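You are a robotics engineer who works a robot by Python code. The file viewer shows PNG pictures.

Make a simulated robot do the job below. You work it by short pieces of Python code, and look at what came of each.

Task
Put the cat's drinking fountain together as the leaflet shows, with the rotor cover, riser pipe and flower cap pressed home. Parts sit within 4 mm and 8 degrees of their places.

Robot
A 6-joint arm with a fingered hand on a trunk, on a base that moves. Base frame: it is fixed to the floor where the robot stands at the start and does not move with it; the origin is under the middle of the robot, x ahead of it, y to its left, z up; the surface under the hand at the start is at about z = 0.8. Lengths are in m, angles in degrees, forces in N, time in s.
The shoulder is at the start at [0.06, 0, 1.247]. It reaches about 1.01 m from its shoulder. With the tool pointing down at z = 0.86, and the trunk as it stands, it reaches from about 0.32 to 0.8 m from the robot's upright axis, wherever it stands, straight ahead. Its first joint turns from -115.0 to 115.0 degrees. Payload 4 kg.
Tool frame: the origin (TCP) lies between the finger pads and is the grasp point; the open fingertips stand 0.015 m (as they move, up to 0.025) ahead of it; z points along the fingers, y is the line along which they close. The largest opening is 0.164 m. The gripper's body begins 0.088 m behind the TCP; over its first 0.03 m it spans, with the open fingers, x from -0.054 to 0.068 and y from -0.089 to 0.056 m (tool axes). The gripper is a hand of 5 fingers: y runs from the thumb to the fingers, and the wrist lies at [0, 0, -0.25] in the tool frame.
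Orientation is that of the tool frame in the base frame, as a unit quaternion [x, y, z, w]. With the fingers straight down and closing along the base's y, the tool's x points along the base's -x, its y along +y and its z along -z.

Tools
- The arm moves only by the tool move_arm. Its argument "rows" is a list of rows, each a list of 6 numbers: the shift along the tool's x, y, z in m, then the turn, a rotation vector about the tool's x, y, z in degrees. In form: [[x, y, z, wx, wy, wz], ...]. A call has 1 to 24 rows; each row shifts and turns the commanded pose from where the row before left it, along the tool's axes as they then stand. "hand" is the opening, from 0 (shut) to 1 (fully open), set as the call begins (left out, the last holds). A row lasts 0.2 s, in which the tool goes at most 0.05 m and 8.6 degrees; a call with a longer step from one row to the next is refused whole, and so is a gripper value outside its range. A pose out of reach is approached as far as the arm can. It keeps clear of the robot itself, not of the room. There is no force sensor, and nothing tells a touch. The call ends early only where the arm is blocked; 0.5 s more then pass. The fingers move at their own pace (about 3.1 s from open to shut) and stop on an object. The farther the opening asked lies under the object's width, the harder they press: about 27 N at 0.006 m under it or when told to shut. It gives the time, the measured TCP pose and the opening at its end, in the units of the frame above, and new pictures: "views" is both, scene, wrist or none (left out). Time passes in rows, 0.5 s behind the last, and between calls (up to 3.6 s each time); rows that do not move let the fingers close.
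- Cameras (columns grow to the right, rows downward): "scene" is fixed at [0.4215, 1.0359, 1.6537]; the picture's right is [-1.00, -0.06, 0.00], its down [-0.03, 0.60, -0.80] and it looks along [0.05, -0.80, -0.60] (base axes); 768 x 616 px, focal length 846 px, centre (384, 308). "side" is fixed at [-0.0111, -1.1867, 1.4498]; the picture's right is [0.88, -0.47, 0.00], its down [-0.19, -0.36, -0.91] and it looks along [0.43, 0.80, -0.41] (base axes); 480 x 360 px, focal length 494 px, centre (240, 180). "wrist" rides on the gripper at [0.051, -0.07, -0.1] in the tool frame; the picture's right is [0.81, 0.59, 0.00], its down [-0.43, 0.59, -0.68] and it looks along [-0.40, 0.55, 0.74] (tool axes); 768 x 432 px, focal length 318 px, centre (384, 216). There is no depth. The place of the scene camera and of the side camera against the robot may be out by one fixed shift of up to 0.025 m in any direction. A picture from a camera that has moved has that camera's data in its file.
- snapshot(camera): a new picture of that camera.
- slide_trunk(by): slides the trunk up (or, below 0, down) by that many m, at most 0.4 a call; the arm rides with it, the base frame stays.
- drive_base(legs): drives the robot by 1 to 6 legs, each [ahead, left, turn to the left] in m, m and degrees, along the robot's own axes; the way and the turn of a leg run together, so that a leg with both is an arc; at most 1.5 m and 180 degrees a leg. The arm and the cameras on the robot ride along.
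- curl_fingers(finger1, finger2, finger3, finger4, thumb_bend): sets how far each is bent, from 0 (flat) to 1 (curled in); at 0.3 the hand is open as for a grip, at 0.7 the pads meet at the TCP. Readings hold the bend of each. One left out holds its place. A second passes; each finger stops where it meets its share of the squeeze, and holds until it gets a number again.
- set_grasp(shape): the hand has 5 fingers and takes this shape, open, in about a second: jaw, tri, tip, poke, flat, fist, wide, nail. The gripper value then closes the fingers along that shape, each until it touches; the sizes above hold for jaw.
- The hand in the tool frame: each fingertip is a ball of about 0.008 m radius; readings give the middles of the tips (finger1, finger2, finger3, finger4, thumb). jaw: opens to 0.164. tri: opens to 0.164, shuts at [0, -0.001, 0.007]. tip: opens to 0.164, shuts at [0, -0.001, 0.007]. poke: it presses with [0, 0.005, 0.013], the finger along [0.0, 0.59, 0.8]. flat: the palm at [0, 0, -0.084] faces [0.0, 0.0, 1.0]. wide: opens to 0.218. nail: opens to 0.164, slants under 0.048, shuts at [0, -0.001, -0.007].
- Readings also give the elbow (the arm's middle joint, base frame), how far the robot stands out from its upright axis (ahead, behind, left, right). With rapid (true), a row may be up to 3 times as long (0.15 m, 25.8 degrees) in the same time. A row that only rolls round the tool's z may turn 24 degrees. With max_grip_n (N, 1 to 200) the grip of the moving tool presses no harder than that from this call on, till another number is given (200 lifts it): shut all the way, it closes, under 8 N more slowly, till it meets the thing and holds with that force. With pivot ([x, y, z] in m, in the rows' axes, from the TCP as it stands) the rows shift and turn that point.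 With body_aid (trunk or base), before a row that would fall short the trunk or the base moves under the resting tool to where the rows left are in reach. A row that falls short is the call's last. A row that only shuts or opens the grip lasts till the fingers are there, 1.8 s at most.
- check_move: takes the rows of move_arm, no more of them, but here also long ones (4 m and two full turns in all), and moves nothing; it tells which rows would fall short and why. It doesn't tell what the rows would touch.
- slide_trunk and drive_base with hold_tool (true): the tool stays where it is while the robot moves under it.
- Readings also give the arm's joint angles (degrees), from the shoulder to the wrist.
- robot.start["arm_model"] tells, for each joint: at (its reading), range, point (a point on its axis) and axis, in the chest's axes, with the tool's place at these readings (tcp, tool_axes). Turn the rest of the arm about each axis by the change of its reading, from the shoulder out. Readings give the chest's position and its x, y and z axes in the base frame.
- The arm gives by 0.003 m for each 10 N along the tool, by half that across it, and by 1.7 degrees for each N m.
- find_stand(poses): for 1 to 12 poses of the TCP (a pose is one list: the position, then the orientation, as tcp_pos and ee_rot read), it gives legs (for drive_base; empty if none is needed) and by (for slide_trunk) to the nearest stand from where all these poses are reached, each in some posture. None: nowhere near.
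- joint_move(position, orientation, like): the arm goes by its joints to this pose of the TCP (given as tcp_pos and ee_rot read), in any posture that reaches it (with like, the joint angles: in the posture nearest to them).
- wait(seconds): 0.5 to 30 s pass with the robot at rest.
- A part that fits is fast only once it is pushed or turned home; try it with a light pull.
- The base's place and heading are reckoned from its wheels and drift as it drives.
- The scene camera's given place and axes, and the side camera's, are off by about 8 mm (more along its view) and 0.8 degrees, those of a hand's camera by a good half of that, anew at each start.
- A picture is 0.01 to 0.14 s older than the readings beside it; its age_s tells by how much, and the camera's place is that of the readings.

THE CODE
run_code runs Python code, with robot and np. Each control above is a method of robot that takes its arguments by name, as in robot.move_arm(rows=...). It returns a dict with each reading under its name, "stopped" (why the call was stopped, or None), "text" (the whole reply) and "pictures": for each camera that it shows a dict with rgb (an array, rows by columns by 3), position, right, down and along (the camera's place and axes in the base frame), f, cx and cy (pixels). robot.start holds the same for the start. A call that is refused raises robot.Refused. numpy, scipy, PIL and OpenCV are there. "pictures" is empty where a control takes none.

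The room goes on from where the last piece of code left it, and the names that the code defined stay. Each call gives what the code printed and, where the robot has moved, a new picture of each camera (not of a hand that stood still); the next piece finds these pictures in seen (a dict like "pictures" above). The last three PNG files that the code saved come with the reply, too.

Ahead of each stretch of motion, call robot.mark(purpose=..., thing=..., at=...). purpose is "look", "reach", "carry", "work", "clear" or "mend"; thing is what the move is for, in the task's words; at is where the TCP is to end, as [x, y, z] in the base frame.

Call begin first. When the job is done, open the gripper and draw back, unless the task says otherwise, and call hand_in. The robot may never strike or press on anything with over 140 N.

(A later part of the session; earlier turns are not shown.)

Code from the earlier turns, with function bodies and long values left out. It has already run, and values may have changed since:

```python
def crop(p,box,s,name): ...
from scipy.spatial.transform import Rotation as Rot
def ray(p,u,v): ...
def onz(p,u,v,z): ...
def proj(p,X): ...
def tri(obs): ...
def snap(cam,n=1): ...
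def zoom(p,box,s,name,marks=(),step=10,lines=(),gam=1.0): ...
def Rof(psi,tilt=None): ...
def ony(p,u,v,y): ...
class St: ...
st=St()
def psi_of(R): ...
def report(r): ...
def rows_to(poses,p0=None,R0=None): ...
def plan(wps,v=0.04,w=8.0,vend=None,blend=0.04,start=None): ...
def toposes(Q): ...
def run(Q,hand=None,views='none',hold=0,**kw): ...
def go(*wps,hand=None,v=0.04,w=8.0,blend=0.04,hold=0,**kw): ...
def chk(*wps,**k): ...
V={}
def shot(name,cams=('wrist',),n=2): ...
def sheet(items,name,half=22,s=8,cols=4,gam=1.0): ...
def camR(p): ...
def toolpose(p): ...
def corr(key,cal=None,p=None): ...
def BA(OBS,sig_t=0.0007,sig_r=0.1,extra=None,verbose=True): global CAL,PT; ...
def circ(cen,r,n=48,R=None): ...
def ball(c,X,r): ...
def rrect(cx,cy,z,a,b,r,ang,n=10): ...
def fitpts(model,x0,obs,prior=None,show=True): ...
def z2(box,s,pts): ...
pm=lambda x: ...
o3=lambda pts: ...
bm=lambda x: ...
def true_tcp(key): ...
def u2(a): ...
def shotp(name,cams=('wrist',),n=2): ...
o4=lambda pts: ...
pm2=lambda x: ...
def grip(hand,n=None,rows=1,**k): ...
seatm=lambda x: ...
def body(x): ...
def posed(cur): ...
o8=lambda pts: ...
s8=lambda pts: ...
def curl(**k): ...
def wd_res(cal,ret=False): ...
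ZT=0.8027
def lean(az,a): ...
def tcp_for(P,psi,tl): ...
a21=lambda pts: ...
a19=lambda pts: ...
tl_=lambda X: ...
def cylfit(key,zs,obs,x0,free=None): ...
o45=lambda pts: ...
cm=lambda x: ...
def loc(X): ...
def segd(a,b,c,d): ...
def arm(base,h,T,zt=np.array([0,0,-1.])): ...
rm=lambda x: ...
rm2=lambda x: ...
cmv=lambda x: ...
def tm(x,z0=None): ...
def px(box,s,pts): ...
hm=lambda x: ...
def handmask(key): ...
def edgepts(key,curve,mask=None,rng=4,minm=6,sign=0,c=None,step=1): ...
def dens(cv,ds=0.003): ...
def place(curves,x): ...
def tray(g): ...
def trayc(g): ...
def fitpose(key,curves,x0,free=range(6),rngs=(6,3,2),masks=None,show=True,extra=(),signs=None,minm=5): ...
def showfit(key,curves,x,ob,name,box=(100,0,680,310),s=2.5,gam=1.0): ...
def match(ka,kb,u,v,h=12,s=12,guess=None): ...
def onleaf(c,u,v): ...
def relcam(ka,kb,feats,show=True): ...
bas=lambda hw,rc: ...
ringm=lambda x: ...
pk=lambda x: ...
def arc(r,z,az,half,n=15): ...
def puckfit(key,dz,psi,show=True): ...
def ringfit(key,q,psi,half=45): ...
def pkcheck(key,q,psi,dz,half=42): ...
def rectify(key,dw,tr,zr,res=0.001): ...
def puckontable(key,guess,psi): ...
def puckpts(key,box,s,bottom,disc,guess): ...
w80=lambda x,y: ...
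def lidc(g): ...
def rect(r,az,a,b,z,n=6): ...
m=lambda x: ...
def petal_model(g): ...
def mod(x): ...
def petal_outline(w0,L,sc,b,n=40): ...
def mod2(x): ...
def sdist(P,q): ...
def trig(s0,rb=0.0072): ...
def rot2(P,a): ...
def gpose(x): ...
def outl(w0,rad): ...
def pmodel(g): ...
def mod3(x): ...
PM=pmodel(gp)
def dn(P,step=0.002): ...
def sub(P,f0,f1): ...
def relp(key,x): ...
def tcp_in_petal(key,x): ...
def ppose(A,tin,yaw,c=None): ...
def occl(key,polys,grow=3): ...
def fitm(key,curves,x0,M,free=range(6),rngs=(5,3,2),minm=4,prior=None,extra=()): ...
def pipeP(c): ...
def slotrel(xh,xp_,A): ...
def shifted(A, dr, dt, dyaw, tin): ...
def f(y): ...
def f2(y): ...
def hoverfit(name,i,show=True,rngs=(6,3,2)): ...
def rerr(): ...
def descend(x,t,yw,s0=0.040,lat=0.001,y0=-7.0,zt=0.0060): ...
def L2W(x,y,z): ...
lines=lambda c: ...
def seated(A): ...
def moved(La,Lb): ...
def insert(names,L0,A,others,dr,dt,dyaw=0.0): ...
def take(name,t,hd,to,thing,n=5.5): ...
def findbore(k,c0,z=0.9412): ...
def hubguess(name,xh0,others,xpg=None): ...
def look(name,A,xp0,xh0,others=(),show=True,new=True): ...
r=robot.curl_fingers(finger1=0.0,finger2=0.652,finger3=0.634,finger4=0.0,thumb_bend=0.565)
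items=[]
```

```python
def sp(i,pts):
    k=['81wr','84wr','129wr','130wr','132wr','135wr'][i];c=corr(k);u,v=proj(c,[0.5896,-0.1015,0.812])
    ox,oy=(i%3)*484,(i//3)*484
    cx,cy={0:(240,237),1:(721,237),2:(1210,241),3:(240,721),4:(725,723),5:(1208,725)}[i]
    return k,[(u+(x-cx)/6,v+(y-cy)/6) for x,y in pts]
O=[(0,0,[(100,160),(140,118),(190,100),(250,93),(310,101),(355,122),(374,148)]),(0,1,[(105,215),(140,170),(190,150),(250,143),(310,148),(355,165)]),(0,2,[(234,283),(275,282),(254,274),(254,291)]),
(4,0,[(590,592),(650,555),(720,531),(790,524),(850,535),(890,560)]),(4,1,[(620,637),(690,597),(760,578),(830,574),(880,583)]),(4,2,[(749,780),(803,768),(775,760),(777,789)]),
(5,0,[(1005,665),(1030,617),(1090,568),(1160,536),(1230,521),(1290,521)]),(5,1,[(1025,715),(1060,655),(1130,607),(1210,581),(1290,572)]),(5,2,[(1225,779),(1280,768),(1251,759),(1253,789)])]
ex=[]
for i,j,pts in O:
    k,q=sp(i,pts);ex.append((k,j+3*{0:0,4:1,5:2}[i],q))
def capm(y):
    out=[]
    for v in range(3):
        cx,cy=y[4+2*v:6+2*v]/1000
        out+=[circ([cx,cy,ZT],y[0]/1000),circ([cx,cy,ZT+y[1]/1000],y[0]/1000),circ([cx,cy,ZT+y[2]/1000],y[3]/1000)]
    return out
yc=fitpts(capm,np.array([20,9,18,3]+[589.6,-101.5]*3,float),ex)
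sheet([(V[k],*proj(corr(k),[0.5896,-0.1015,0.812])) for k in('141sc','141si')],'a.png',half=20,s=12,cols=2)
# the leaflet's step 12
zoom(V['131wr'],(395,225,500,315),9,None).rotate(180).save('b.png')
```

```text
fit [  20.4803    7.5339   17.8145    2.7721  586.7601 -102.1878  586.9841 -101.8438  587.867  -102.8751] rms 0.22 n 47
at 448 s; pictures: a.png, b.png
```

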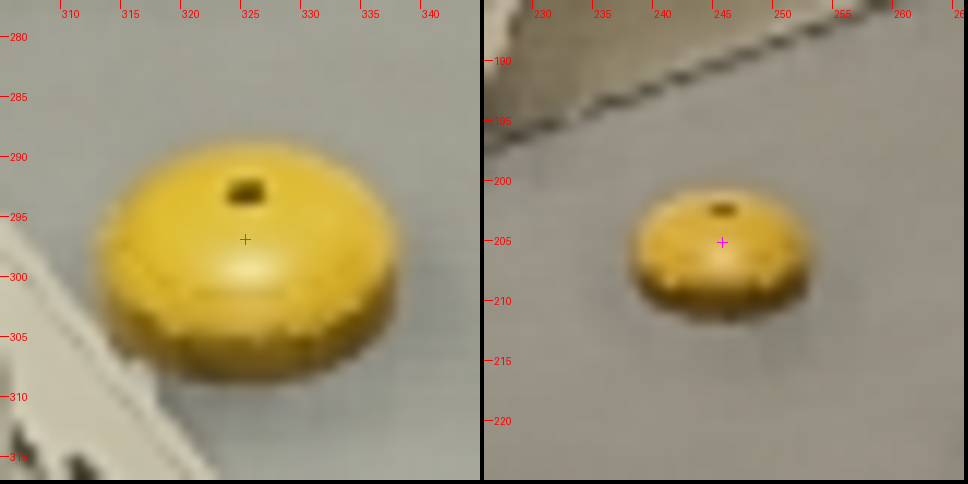

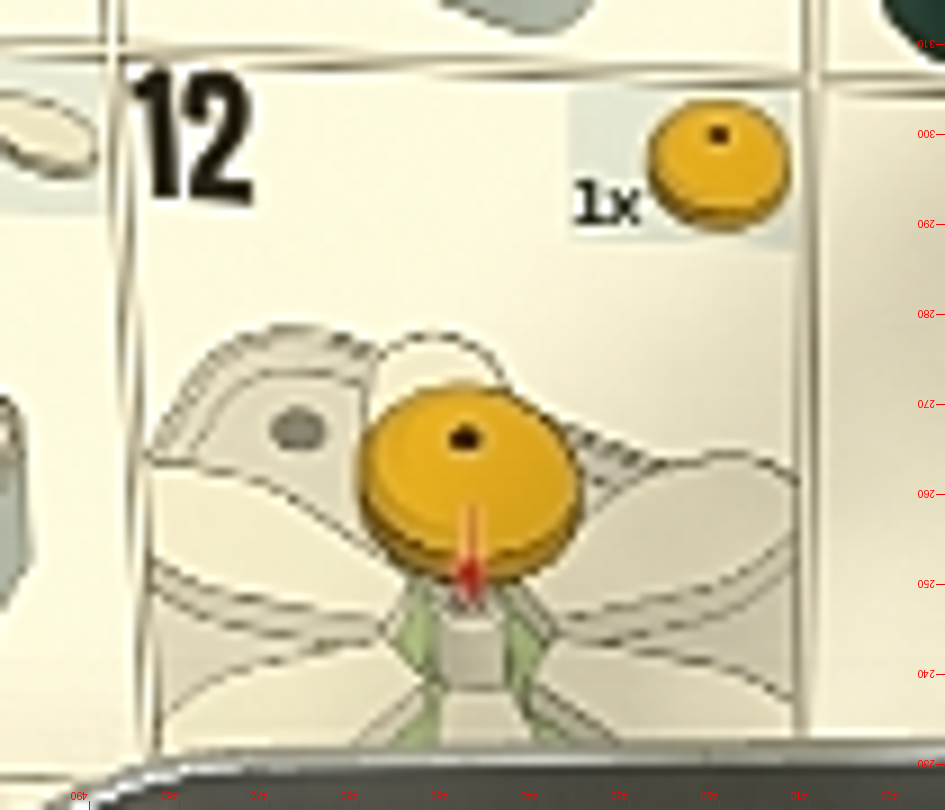

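```python
for t_,p_,ps,tc,er in st.log:
    if abs(tc[2]-p_[2])>0.0022 and t_<260: print(t_,np.round(p_,4),round(ps,1),np.round((tc-p_)*1000,1))
for k in V:
    if k.endswith('wr') and k[:-2].isdigit() and 72<=int(k[:-2])<=80: print(k,np.round(V[k]['tcp'],4),np.round(V[k]['cmd'][0],4))
ks=[k for k in V if k.endswith('wr') and k[:-2].isdigit() and 74<=int(k[:-2])<=79]
sheet([(V[k],387,150) for k in ks],'a.png',half=130,s=1.8,cols=3)
```

```text
119.5 [ 0.4059 -0.0682  0.862 ] -126.4 [-2.   0.5  3.6]
130.7 [0.3655 0.1857 0.8425] -126.4 [-2.   0.6  6.2]
137.8 [0.3661 0.1858 0.849 ] -126.4 [-0.8  0.8 13.7]
164.2 [0.3619 0.183  0.8612] -126.4 [1.2 1.3 3.4]
186.6 [0.3728 0.1591 0.883 ] -36.4 [-1.6 -0.9  9.2]
188.8 [0.3728 0.1591 0.8905] -36.4 [ 0.4 -0.3  2.9]
72wr [ 0.5759 -0.5264  0.9165] [ 0.576  -0.5287  0.915 ]
73wr [0.3731 0.1576 0.9349] [0.3741 0.1572 0.936 ]
74wr [0.3728 0.1563 0.9058] [0.3735 0.1574 0.906 ]
75wr [0.3731 0.1596 0.9038] [0.3728 0.1591 0.9035]
76wr [0.373  0.16   0.8915] [0.3728 0.1591 0.891 ]
77wr [0.3712 0.1582 0.8922] [0.3728 0.1591 0.883 ]
78wr [0.372  0.1588 0.8953] [0.3728 0.1591 0.895 ]
79wr [0.3726 0.1591 0.891 ] [0.3728 0.1591 0.8905]
80wr [0.3736 0.1592 0.973 ] [0.3728 0.1591 0.972 ]
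at 448 s; pictures: a.png
```

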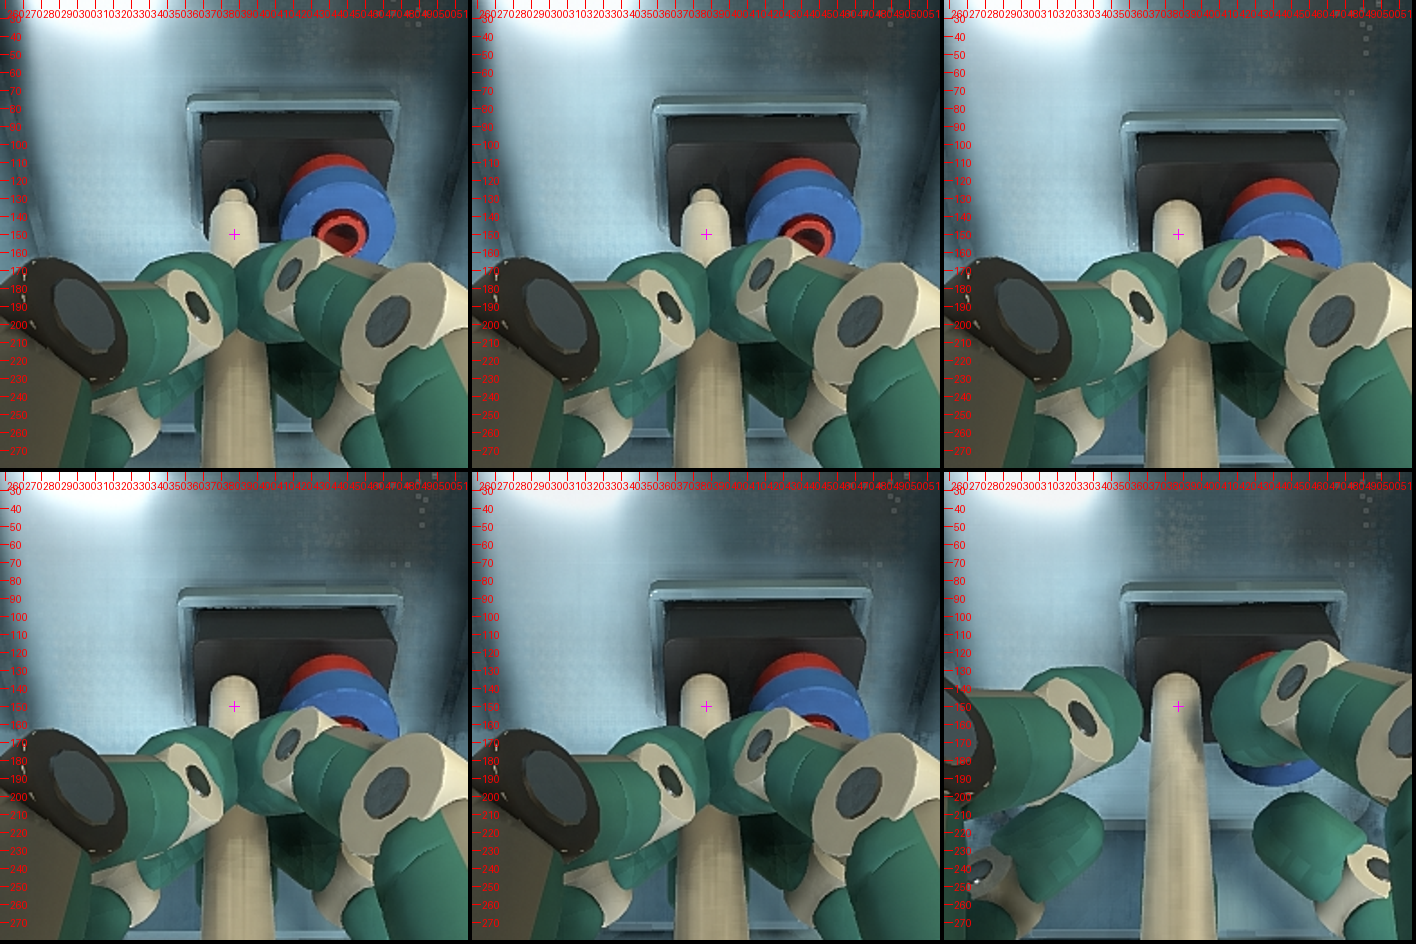

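```python
cp=np.array([0.5880,-0.1020]);a=-10.0
robot.mark(purpose='reach',thing='yellow flower cap',at=[cp[0],cp[1],0.817])
r=robot.set_grasp(shape='jaw');report(r)
W=[(0.47,0.0,0.968,a),(cp[0]-0.012,cp[1]-0.004,0.895,a),(cp[0],cp[1],0.845,a)]
chk(*W,blend=0.05,v=0.035)
go(*W,blend=0.05,v=0.033,hand=0.33)
shot('186',('wrist','scene'),n=3);c=corr('186wr');print(c['T'],np.round(V['186wr']['tips']*1000,1).tolist())
CAP=[circ([0,0,0],0.0205),circ([0,0,0.0076],0.0205),circ([0,0,0.0178],0.0028,n=24)]
zoom(V['186wr'],(310,90,470,240),7,'a.png',lines=[proj(c,q+[cp[0],cp[1],ZT]) for q in CAP])
```

```text
t 448.8 tcp [0.4236, 0.1587, 0.9727] err mm [ 0.3 -0.6  0.7] rot err [-0.11  0.01  0.16] w 0.1564 stop None
13 every row is in reach
fingertips at the last pose, as now bent (base frame): [[0.498, -0.115, 0.84], [0.55, -0.026, 0.838], [0.65, -0.043, 0.838], [0.668, -0.145, 0.84], [0.572, -0.189, 0.838]]
t 452.4 tcp [0.5878, -0.1016, 0.8447] err mm [-0.2  0.4 -0.3] rot err [ 0.09 -0.24 -0.1 ] w 0.0535 stop None
[ 0.5876 -0.1021  0.8451] [[33.2, -11.2, 6.5], [21.5, 27.6, 5.7], [-20.2, 27.8, 6.3], [-32.7, -10.9, 5.7], [0.2, -35.2, 7.4]]
at 452 s; pictures: scene, wrist, side, a.png
```

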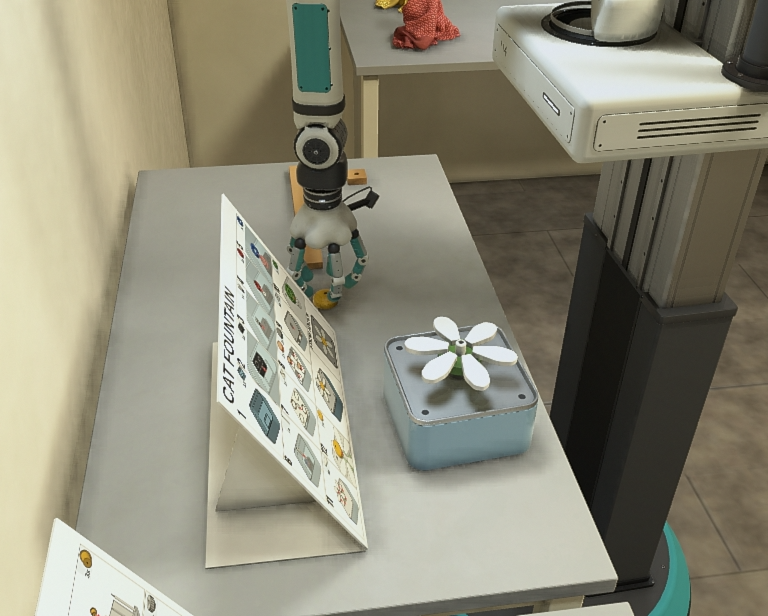

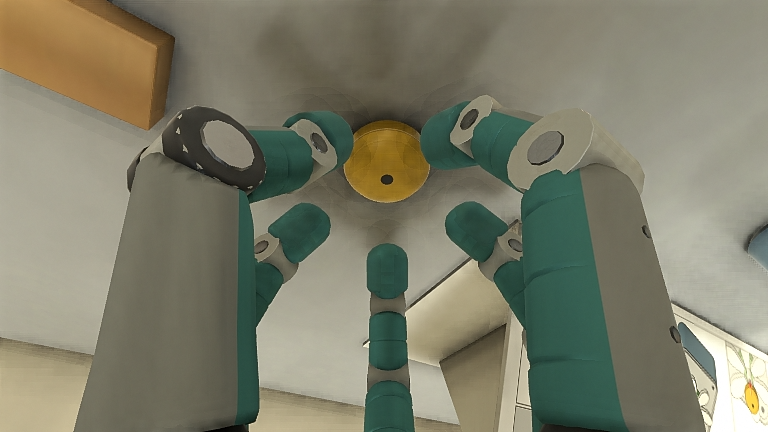

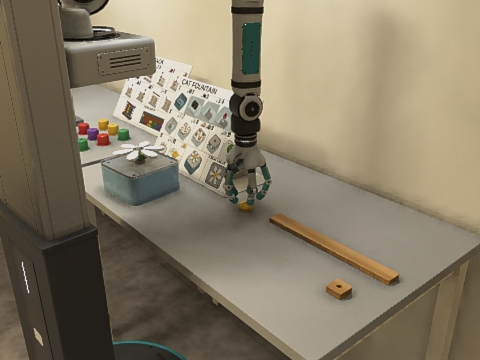

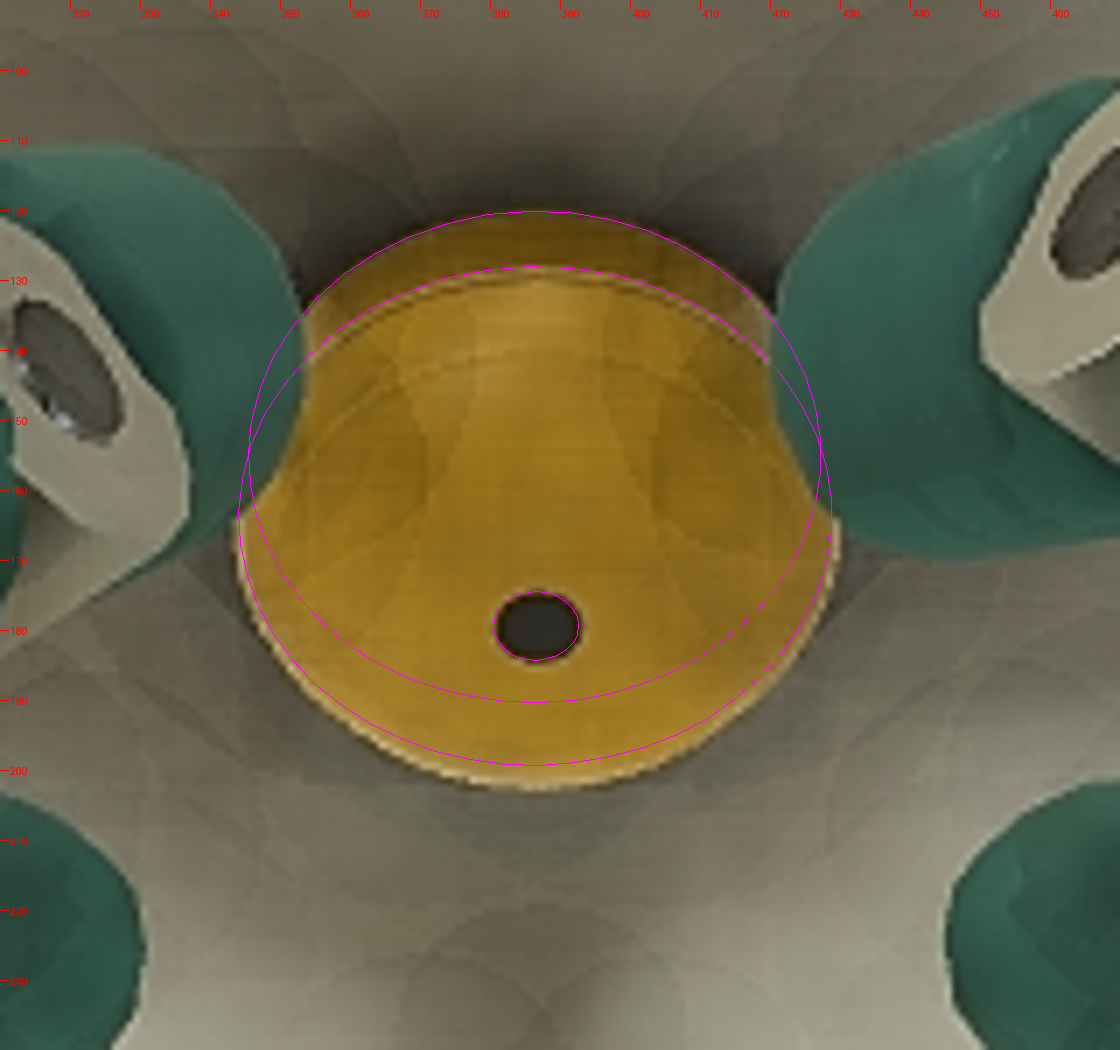

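```python
go((cp[0]+0.0003,cp[1],0.8170,a),v=0.008)
shot('187',('wrist','scene'),n=3);c=corr('187wr');print(c['T'],np.round(V['187wr']['tips']*1000,1).tolist())
azc=a-126
CAPC=[np.array([np.r_[0.0205*u2(azc+t_),0] for t_ in np.arange(-20,20.1,4)]),np.array([np.r_[0.0205*u2(azc+t_),0.0076] for t_ in np.arange(-20,20.1,4)]),CAP[2]]
xc187,ob=fitm('187wr',CAPC,np.r_[cp,ZT,0,0,0],None,free=[0,1,2],rngs=(4,2),prior=lambda x:[(x[2]-ZT)/0.002])
print('tcp-cap',np.round((c['T']-xc187[:3])*1000,1))
showfit('187wr',CAP,xc187,ob,'a.png',box=(310,110,470,260),s=6)
cS=corr('187sc')
zoom(V['187sc'],(395,305,530,400),9,'b.png',lines=[proj(cS,place(PM,seated(51.5+60*i))[0]) for i in range(6)])
```

```text
t 453.7 tcp [0.5885, -0.1022, 0.818] err mm [ 0.2 -0.2  1. ] rot err [ 0.09 -0.24 -0.1 ] w 0.0535 stop None
[ 0.5894 -0.1031  0.8176] [[33.2, -11.2, 6.5], [21.5, 27.6, 5.7], [-20.2, 27.8, 6.3], [-32.7, -10.9, 5.7], [0.2, -35.2, 7.4]]
187wr pose [ 0.5886 -0.1032  0.8023  0.      0.      0.    ] n [10, 9, 24]
tcp-cap [ 0.8  0.  15.2]
at 454 s; pictures: scene, wrist, side, a.png, b.png
```

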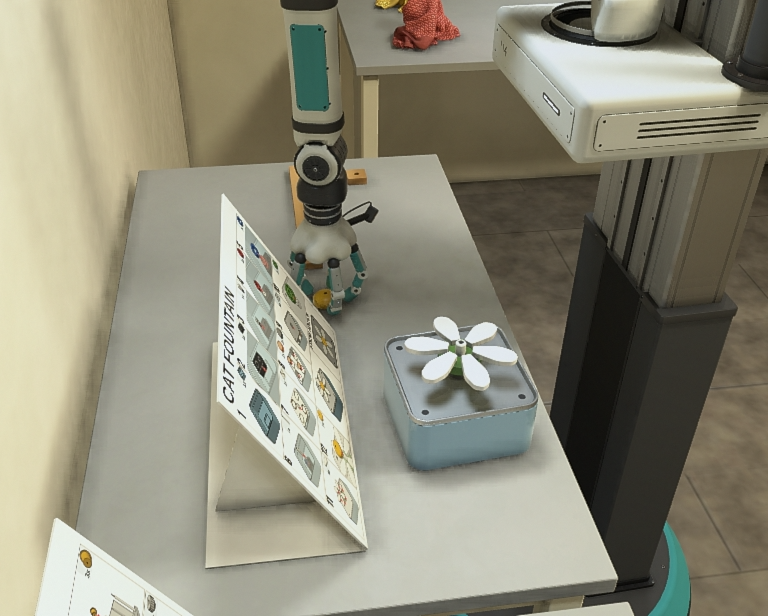

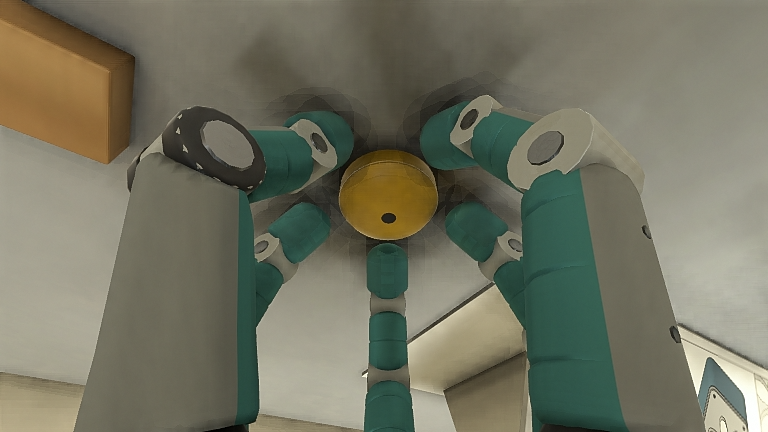

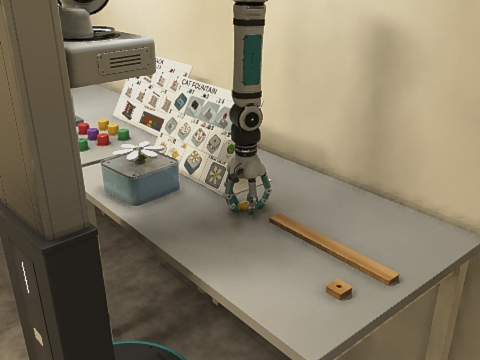

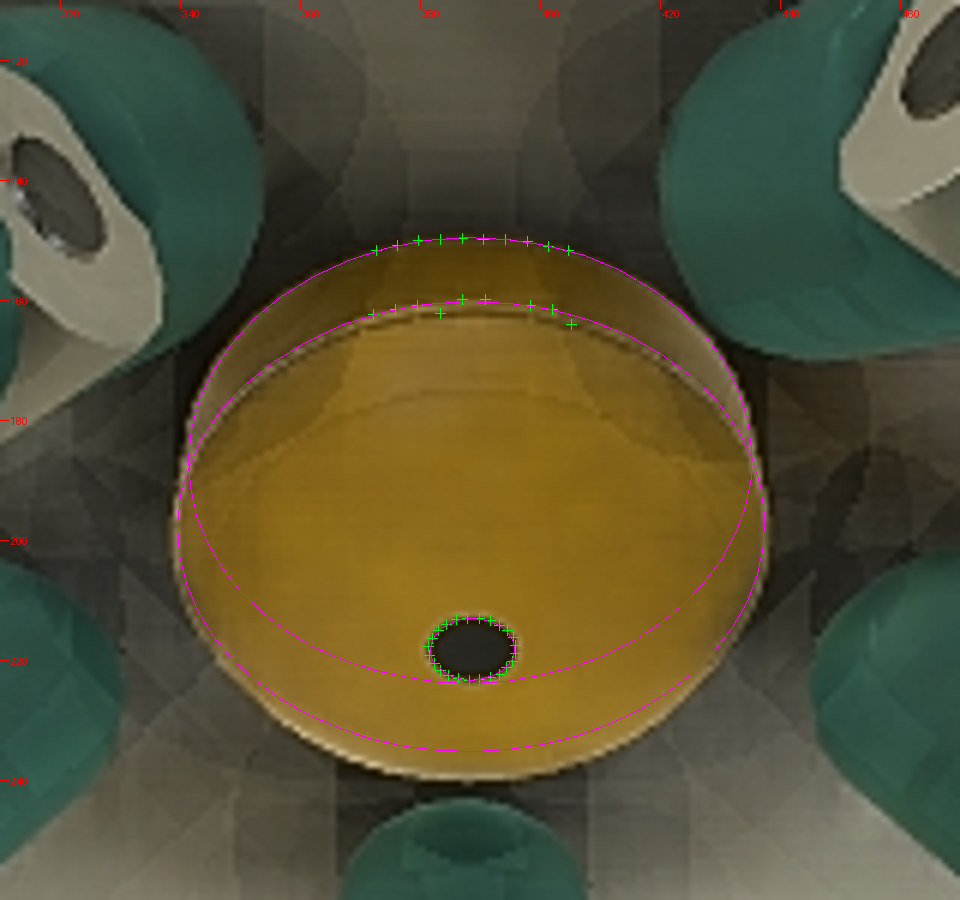

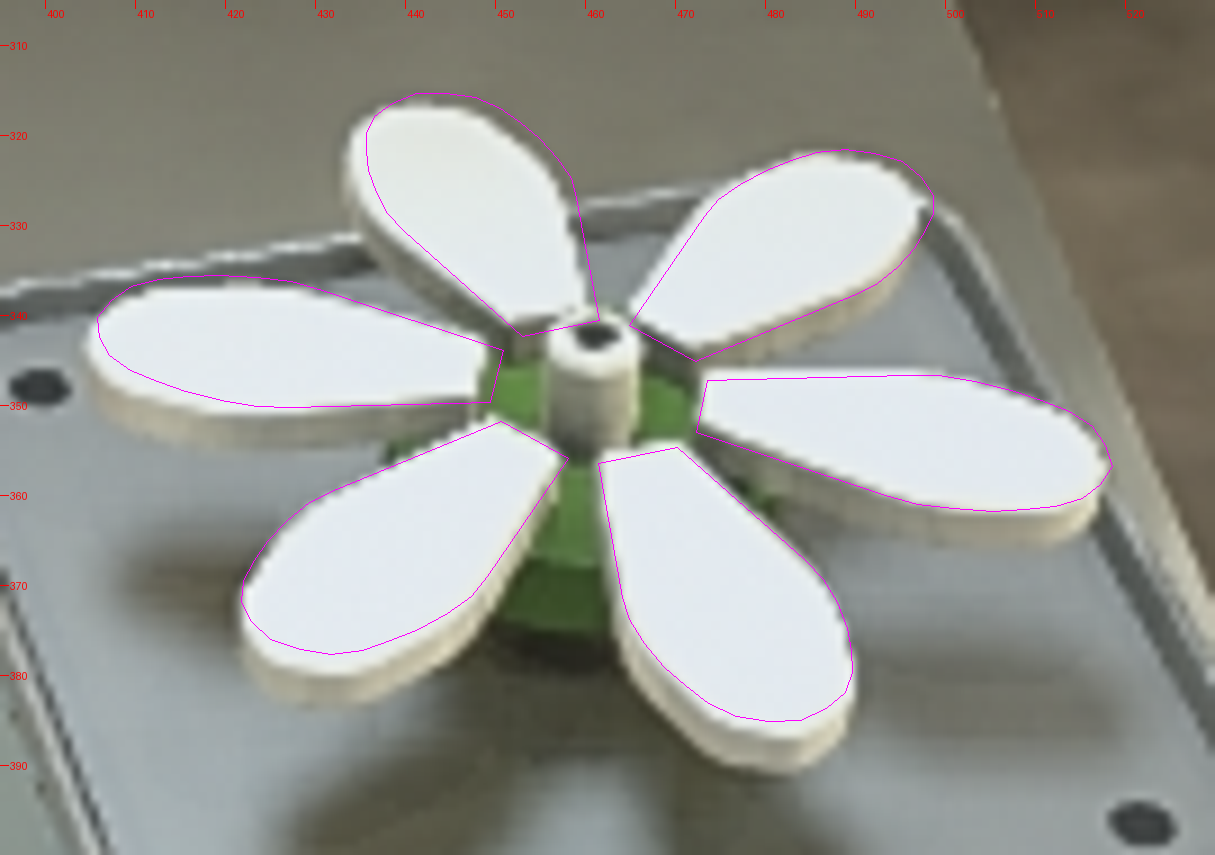

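```python
r=grip(0.0,9,rows=6)
robot.mark(purpose='carry',thing='yellow flower cap',at=[0.3733,0.159,0.947])
go((st.p[0],st.p[1],0.845,a),v=0.008)
shot('188',n=3);c=corr('188wr');print(c['T'],np.round(V['188wr']['tips']*1000,1).tolist())
def capfit(k,tz=0.0153,show=True):
    c=corr(k);azc=st.psi-126
    C=[np.array([np.r_[0.0205*u2(azc+t_),0] for t_ in np.arange(-14,14.1,3.5)]),np.array([np.r_[0.0205*u2(azc+t_),0.0076] for t_ in np.arange(-14,14.1,3.5)]),CAP[2]]
    x,ob=fitm(k,C,np.r_[c['T']-[0,0,tz],0,0,0],None,free=[0,1,2],rngs=(4,2),prior=lambda x:[(x[2]-c['T'][2]+tz)/0.002])
    print('tcp-cap',np.round((c['T']-x[:3])*1000,1))
    if show:showfit(k,CAP,x,ob,'a.png',box=(310,110,470,260),s=6)
    return x
xc188=capfit('188wr')
```

```text
t 455.7 tcp [0.5899, -0.1023, 0.8189] err mm [ 1.6 -0.3  1.9] rot err [ 0.09 -0.24 -0.1 ] w 0.0359 stop None
tips [[23.8, -7.5, 6.2], [14.8, 21.2, 6.1], [-15.0, 21.2, 7.7], [-23.5, -7.7, 5.9], [-0.7, -25.0, 5.8]] [0.62, 0.61, 0.61, 0.61, 0.61]
t 457.1 tcp [0.588, -0.1023, 0.8458] err mm [-0.3 -0.3  0.8] rot err [ 0.09 -0.24 -0.1 ] w 0.0359 stop None
[ 0.5888 -0.1024  0.8474] [[25.3, -8.4, 6.0], [14.8, 21.2, 6.1], [-15.3, 21.3, 5.9], [-23.5, -7.7, 5.9], [-0.7, -25.0, 5.8]]
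188wr pose [ 0.5881 -0.1026  0.8311  0.      0.      0.    ] n [8, 5, 24]
tcp-cap [ 0.7  0.2 16.3]
at 457 s; pictures: scene, wrist, side, a.png
```

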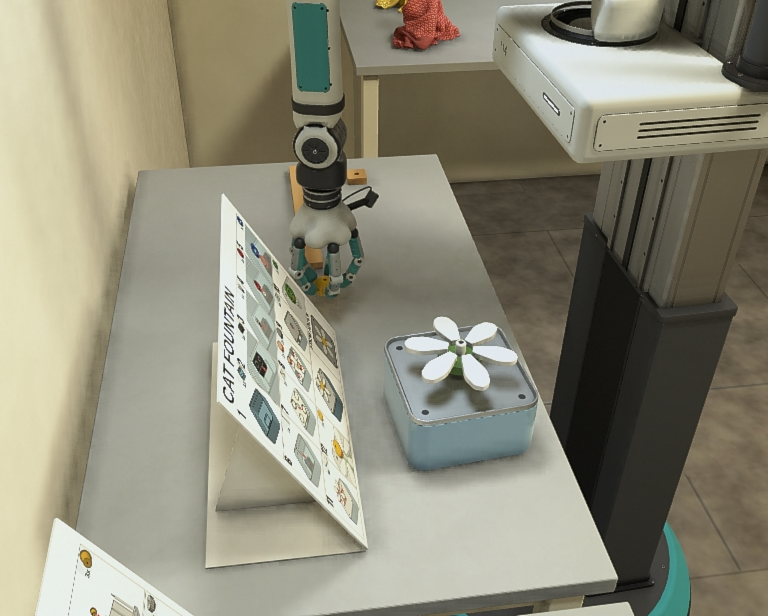

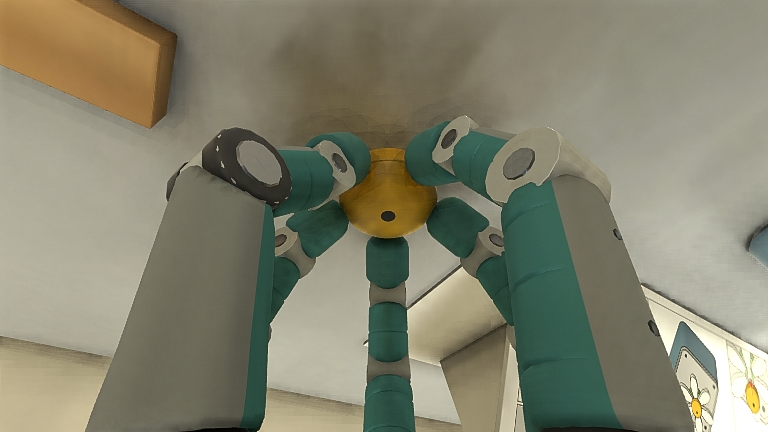

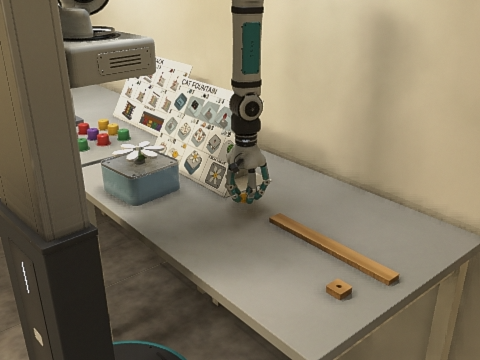

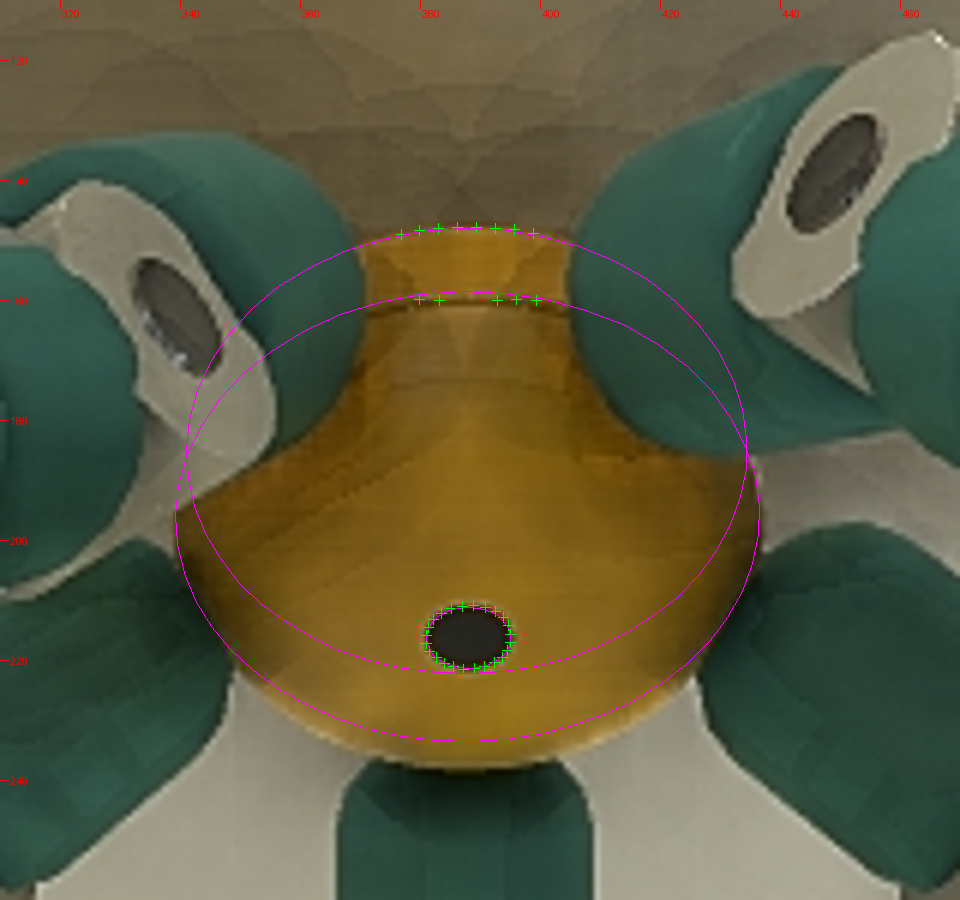

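```python
W=[(0.575,-0.098,0.90,a),(0.47,0.02,0.995,a),(0.385,0.145,1.006,a),(0.3738,0.1592,1.002,a)]
chk(*W,blend=0.04,v=0.035)
go(*W,blend=0.04,v=0.035)
shot('189',n=4);c=corr('189wr');print(c['T'])
xc189=capfit('189wr',0.0163,show=False)
zoom(V['189wr'],(250,20,530,260),5,'a.png',step=20,gam=.8,lines=[proj(c,circ([0.373,0.159,0.9412],0.0039))])
```

```text
14 would fall short: row 10 (row 10: joint 3 at its end (1 is at the shoulder); short by 0.011 m and 0.0 degrees; another posture of the arm reaches the last pose; with body_aid the robot looks for a place from which the rows are in reach)
fingertips at the last pose, as now bent (base frame): [[0.347, 0.155, 0.996], [0.362, 0.182, 0.996], [0.392, 0.177, 0.996], [0.396, 0.147, 0.996], [0.369, 0.134, 0.996]]
t 459.6 tcp [0.4449, 0.0611, 0.9984] err mm [ 71.1 -98.1  -3.6] rot err [-0.32  0.26 -0.1 ] w 0.0356 stop None
[0.4438 0.0606 0.999 ]
189wr pose [0.4434 0.061  0.9824 0.     0.     0.    ] n [8, 8, 24]
tcp-cap [ 0.4 -0.3 16.6]
at 460 s; pictures: scene, wrist, side, a.png
```

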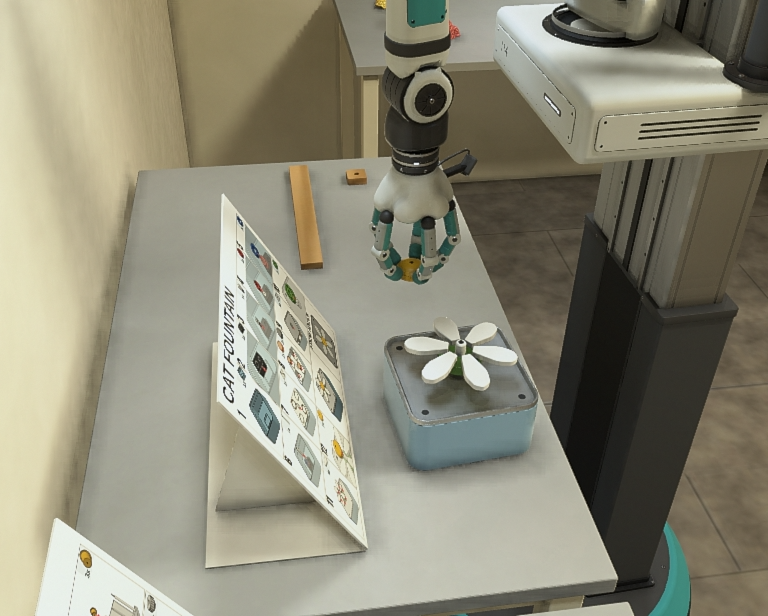

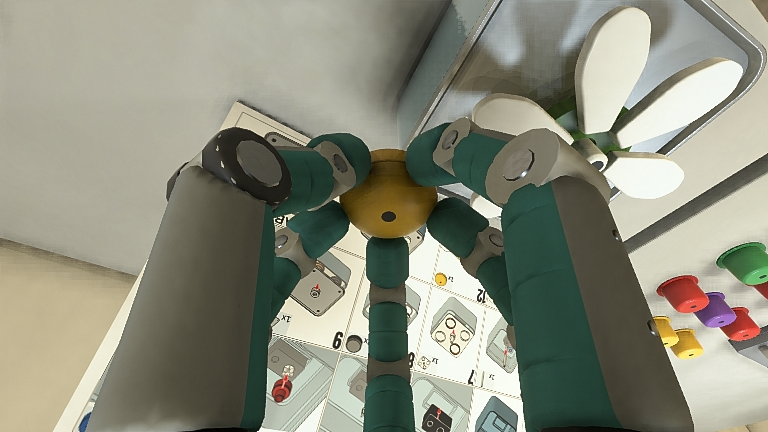

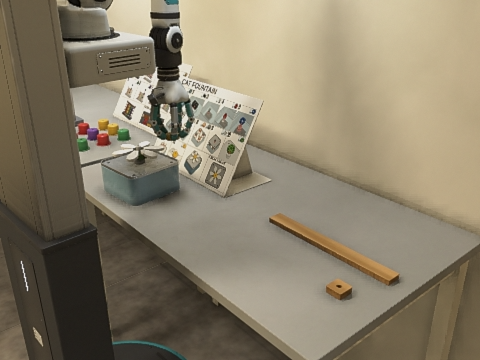

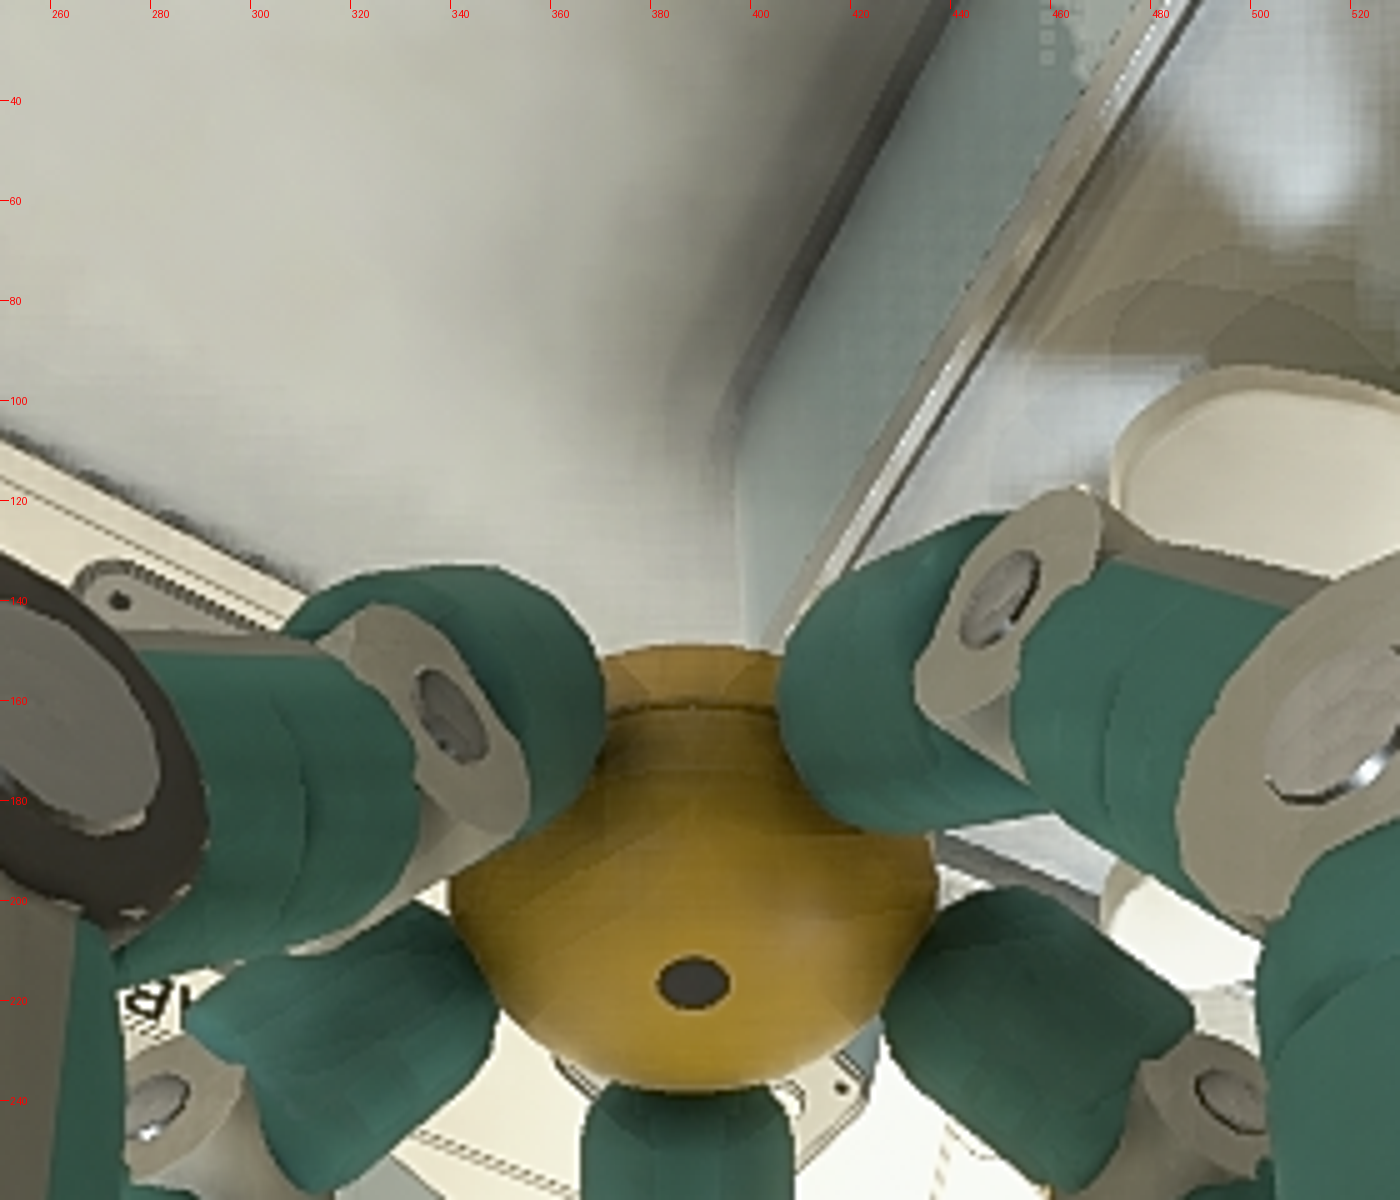

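```python
print(st.last['text'])
print(robot.check_move(rows=[[0,0,0,0,0,0]])['text'])
tp=np.array(st.last['fingertips']);Rm=Rot.from_quat(st.last['ee_rot'])
print(np.round(Rm.apply(tp)+st.last['tcp_pos'],4).tolist())
print([round(float(arm((0.162,-0.079,15),1.391,q)['D']),3) for q in [st.last['tcp_pos'],(0.3738,0.1592,1.002),(0.3738,0.1592,0.998),(0.43,0.12,0.998),(0.45,0.09,0.998)]])
```

```text
time: 459.6
tcp_pos: [0.4449, 0.0611, 0.9984]
ee_rot: [0.088, 0.996, -0.003, -0.002]
width: 0.0356
shape: jaw
bend: [0.62, 0.61, 0.61, 0.62, 0.61]
fingertips: [[0.0253, -0.0084, 0.006], [0.0148, 0.0212, 0.0061], [-0.0146, 0.021, 0.0073], [-0.0235, -0.0077, 0.0059], [-0.0007, -0.025, 0.0058]]
joint angles: [-14.3, 36.0, 0.0, 146.6, 2.3, -2.3, -53.0]
elbow: [0.4266, 0.0501, 1.6556]
out of reach, approached as far as the arm can: row 10 (row 10: joint 3 at its end (1 is at the shoulder); short by 0.022 m and 0.0 degrees)
joints allow a turn about the tool's z of: [240.0, -130.0]
trunk travel left (down, up): [-0.921, 0.069]
robot x, y, heading: [0.1584, -0.0811, 15.0]
stands out: [0.387, 0.322, 0.319, 0.309]
chest position: [0.1614, -0.0785, 1.3925]
chest axes: [[0.9663, 0.2573, -0.0011], [-0.2573, 0.9663, -0.0009], [0.0009, 0.0012, 1.0]]
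every row is in reach
fingertips at the last pose, as now bent (base frame): [[0.418, 0.057, 0.993], [0.433, 0.084, 0.993], [0.462, 0.079, 0.992], [0.466, 0.048, 0.993], [0.44, 0.036, 0.993]]
[[0.4185, 0.0572, 0.9925], [0.434, 0.0845, 0.9922], [0.4629, 0.0792, 0.9909], [0.4667, 0.0494, 0.9925], [0.4412, 0.0363, 0.9928]]
[0.295, 0.305, 0.307, 0.314, 0.312]
at 460 s; pictures: scene, wrist, side
```

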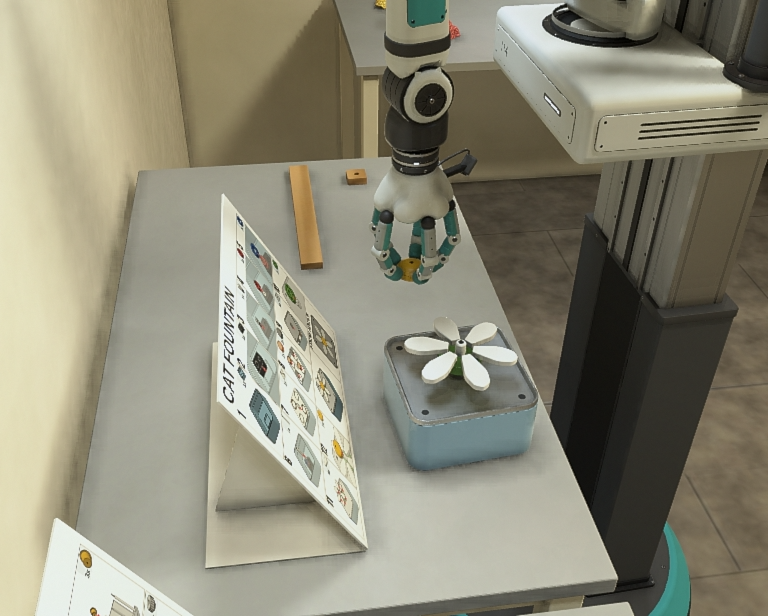

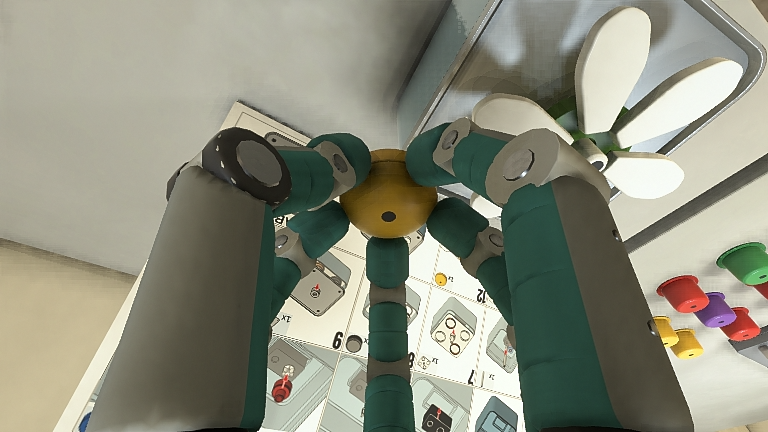

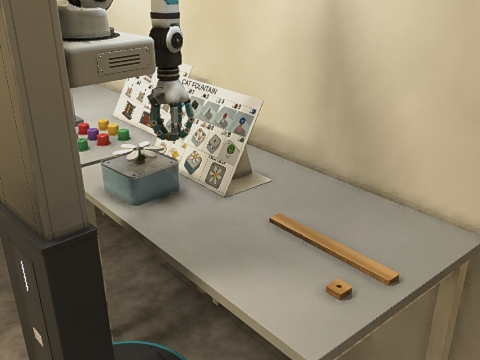

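```python
st.p=np.array([0.4440,0.0606,0.9990])
W=[(0.425,0.125,0.999,a),(0.3738,0.1592,1.000,a)]
Q=plan(W,v=0.025,blend=0.04);txt=robot.check_move(rows=rows_to(toposes(Q)))['text'];print(txt)
assert 'every row is in reach' in txt
go(*W,blend=0.04,v=0.025)
shot('190',n=4);c=corr('190wr');print(c['T'])
xc190=capfit('190wr',0.0164,show=False)
zoom(V['190wr'],(250,20,530,260),5,'a.png',step=20,gam=.8,lines=[proj(c,circ([0.373,0.159,0.9412],0.0039))])
```

```text
every row is in reach
fingertips at the last pose, as now bent (base frame): [[0.348, 0.156, 0.993], [0.363, 0.183, 0.993], [0.392, 0.177, 0.992], [0.396, 0.147, 0.993], [0.37, 0.135, 0.994]]
t 462.1 tcp [0.3742, 0.1592, 0.9989] err mm [ 0.4  0.  -1.1] rot err [-0.57  0.05  0.02] w 0.0002 stop None
[0.3736 0.1588 1.    ]
190wr pose [0.3722 0.1586 0.9843 0.     0.     0.    ] n [7, 5, 7]
tcp-cap [ 1.4  0.2 15.7]
at 462 s; pictures: scene, wrist, side, a.png
```

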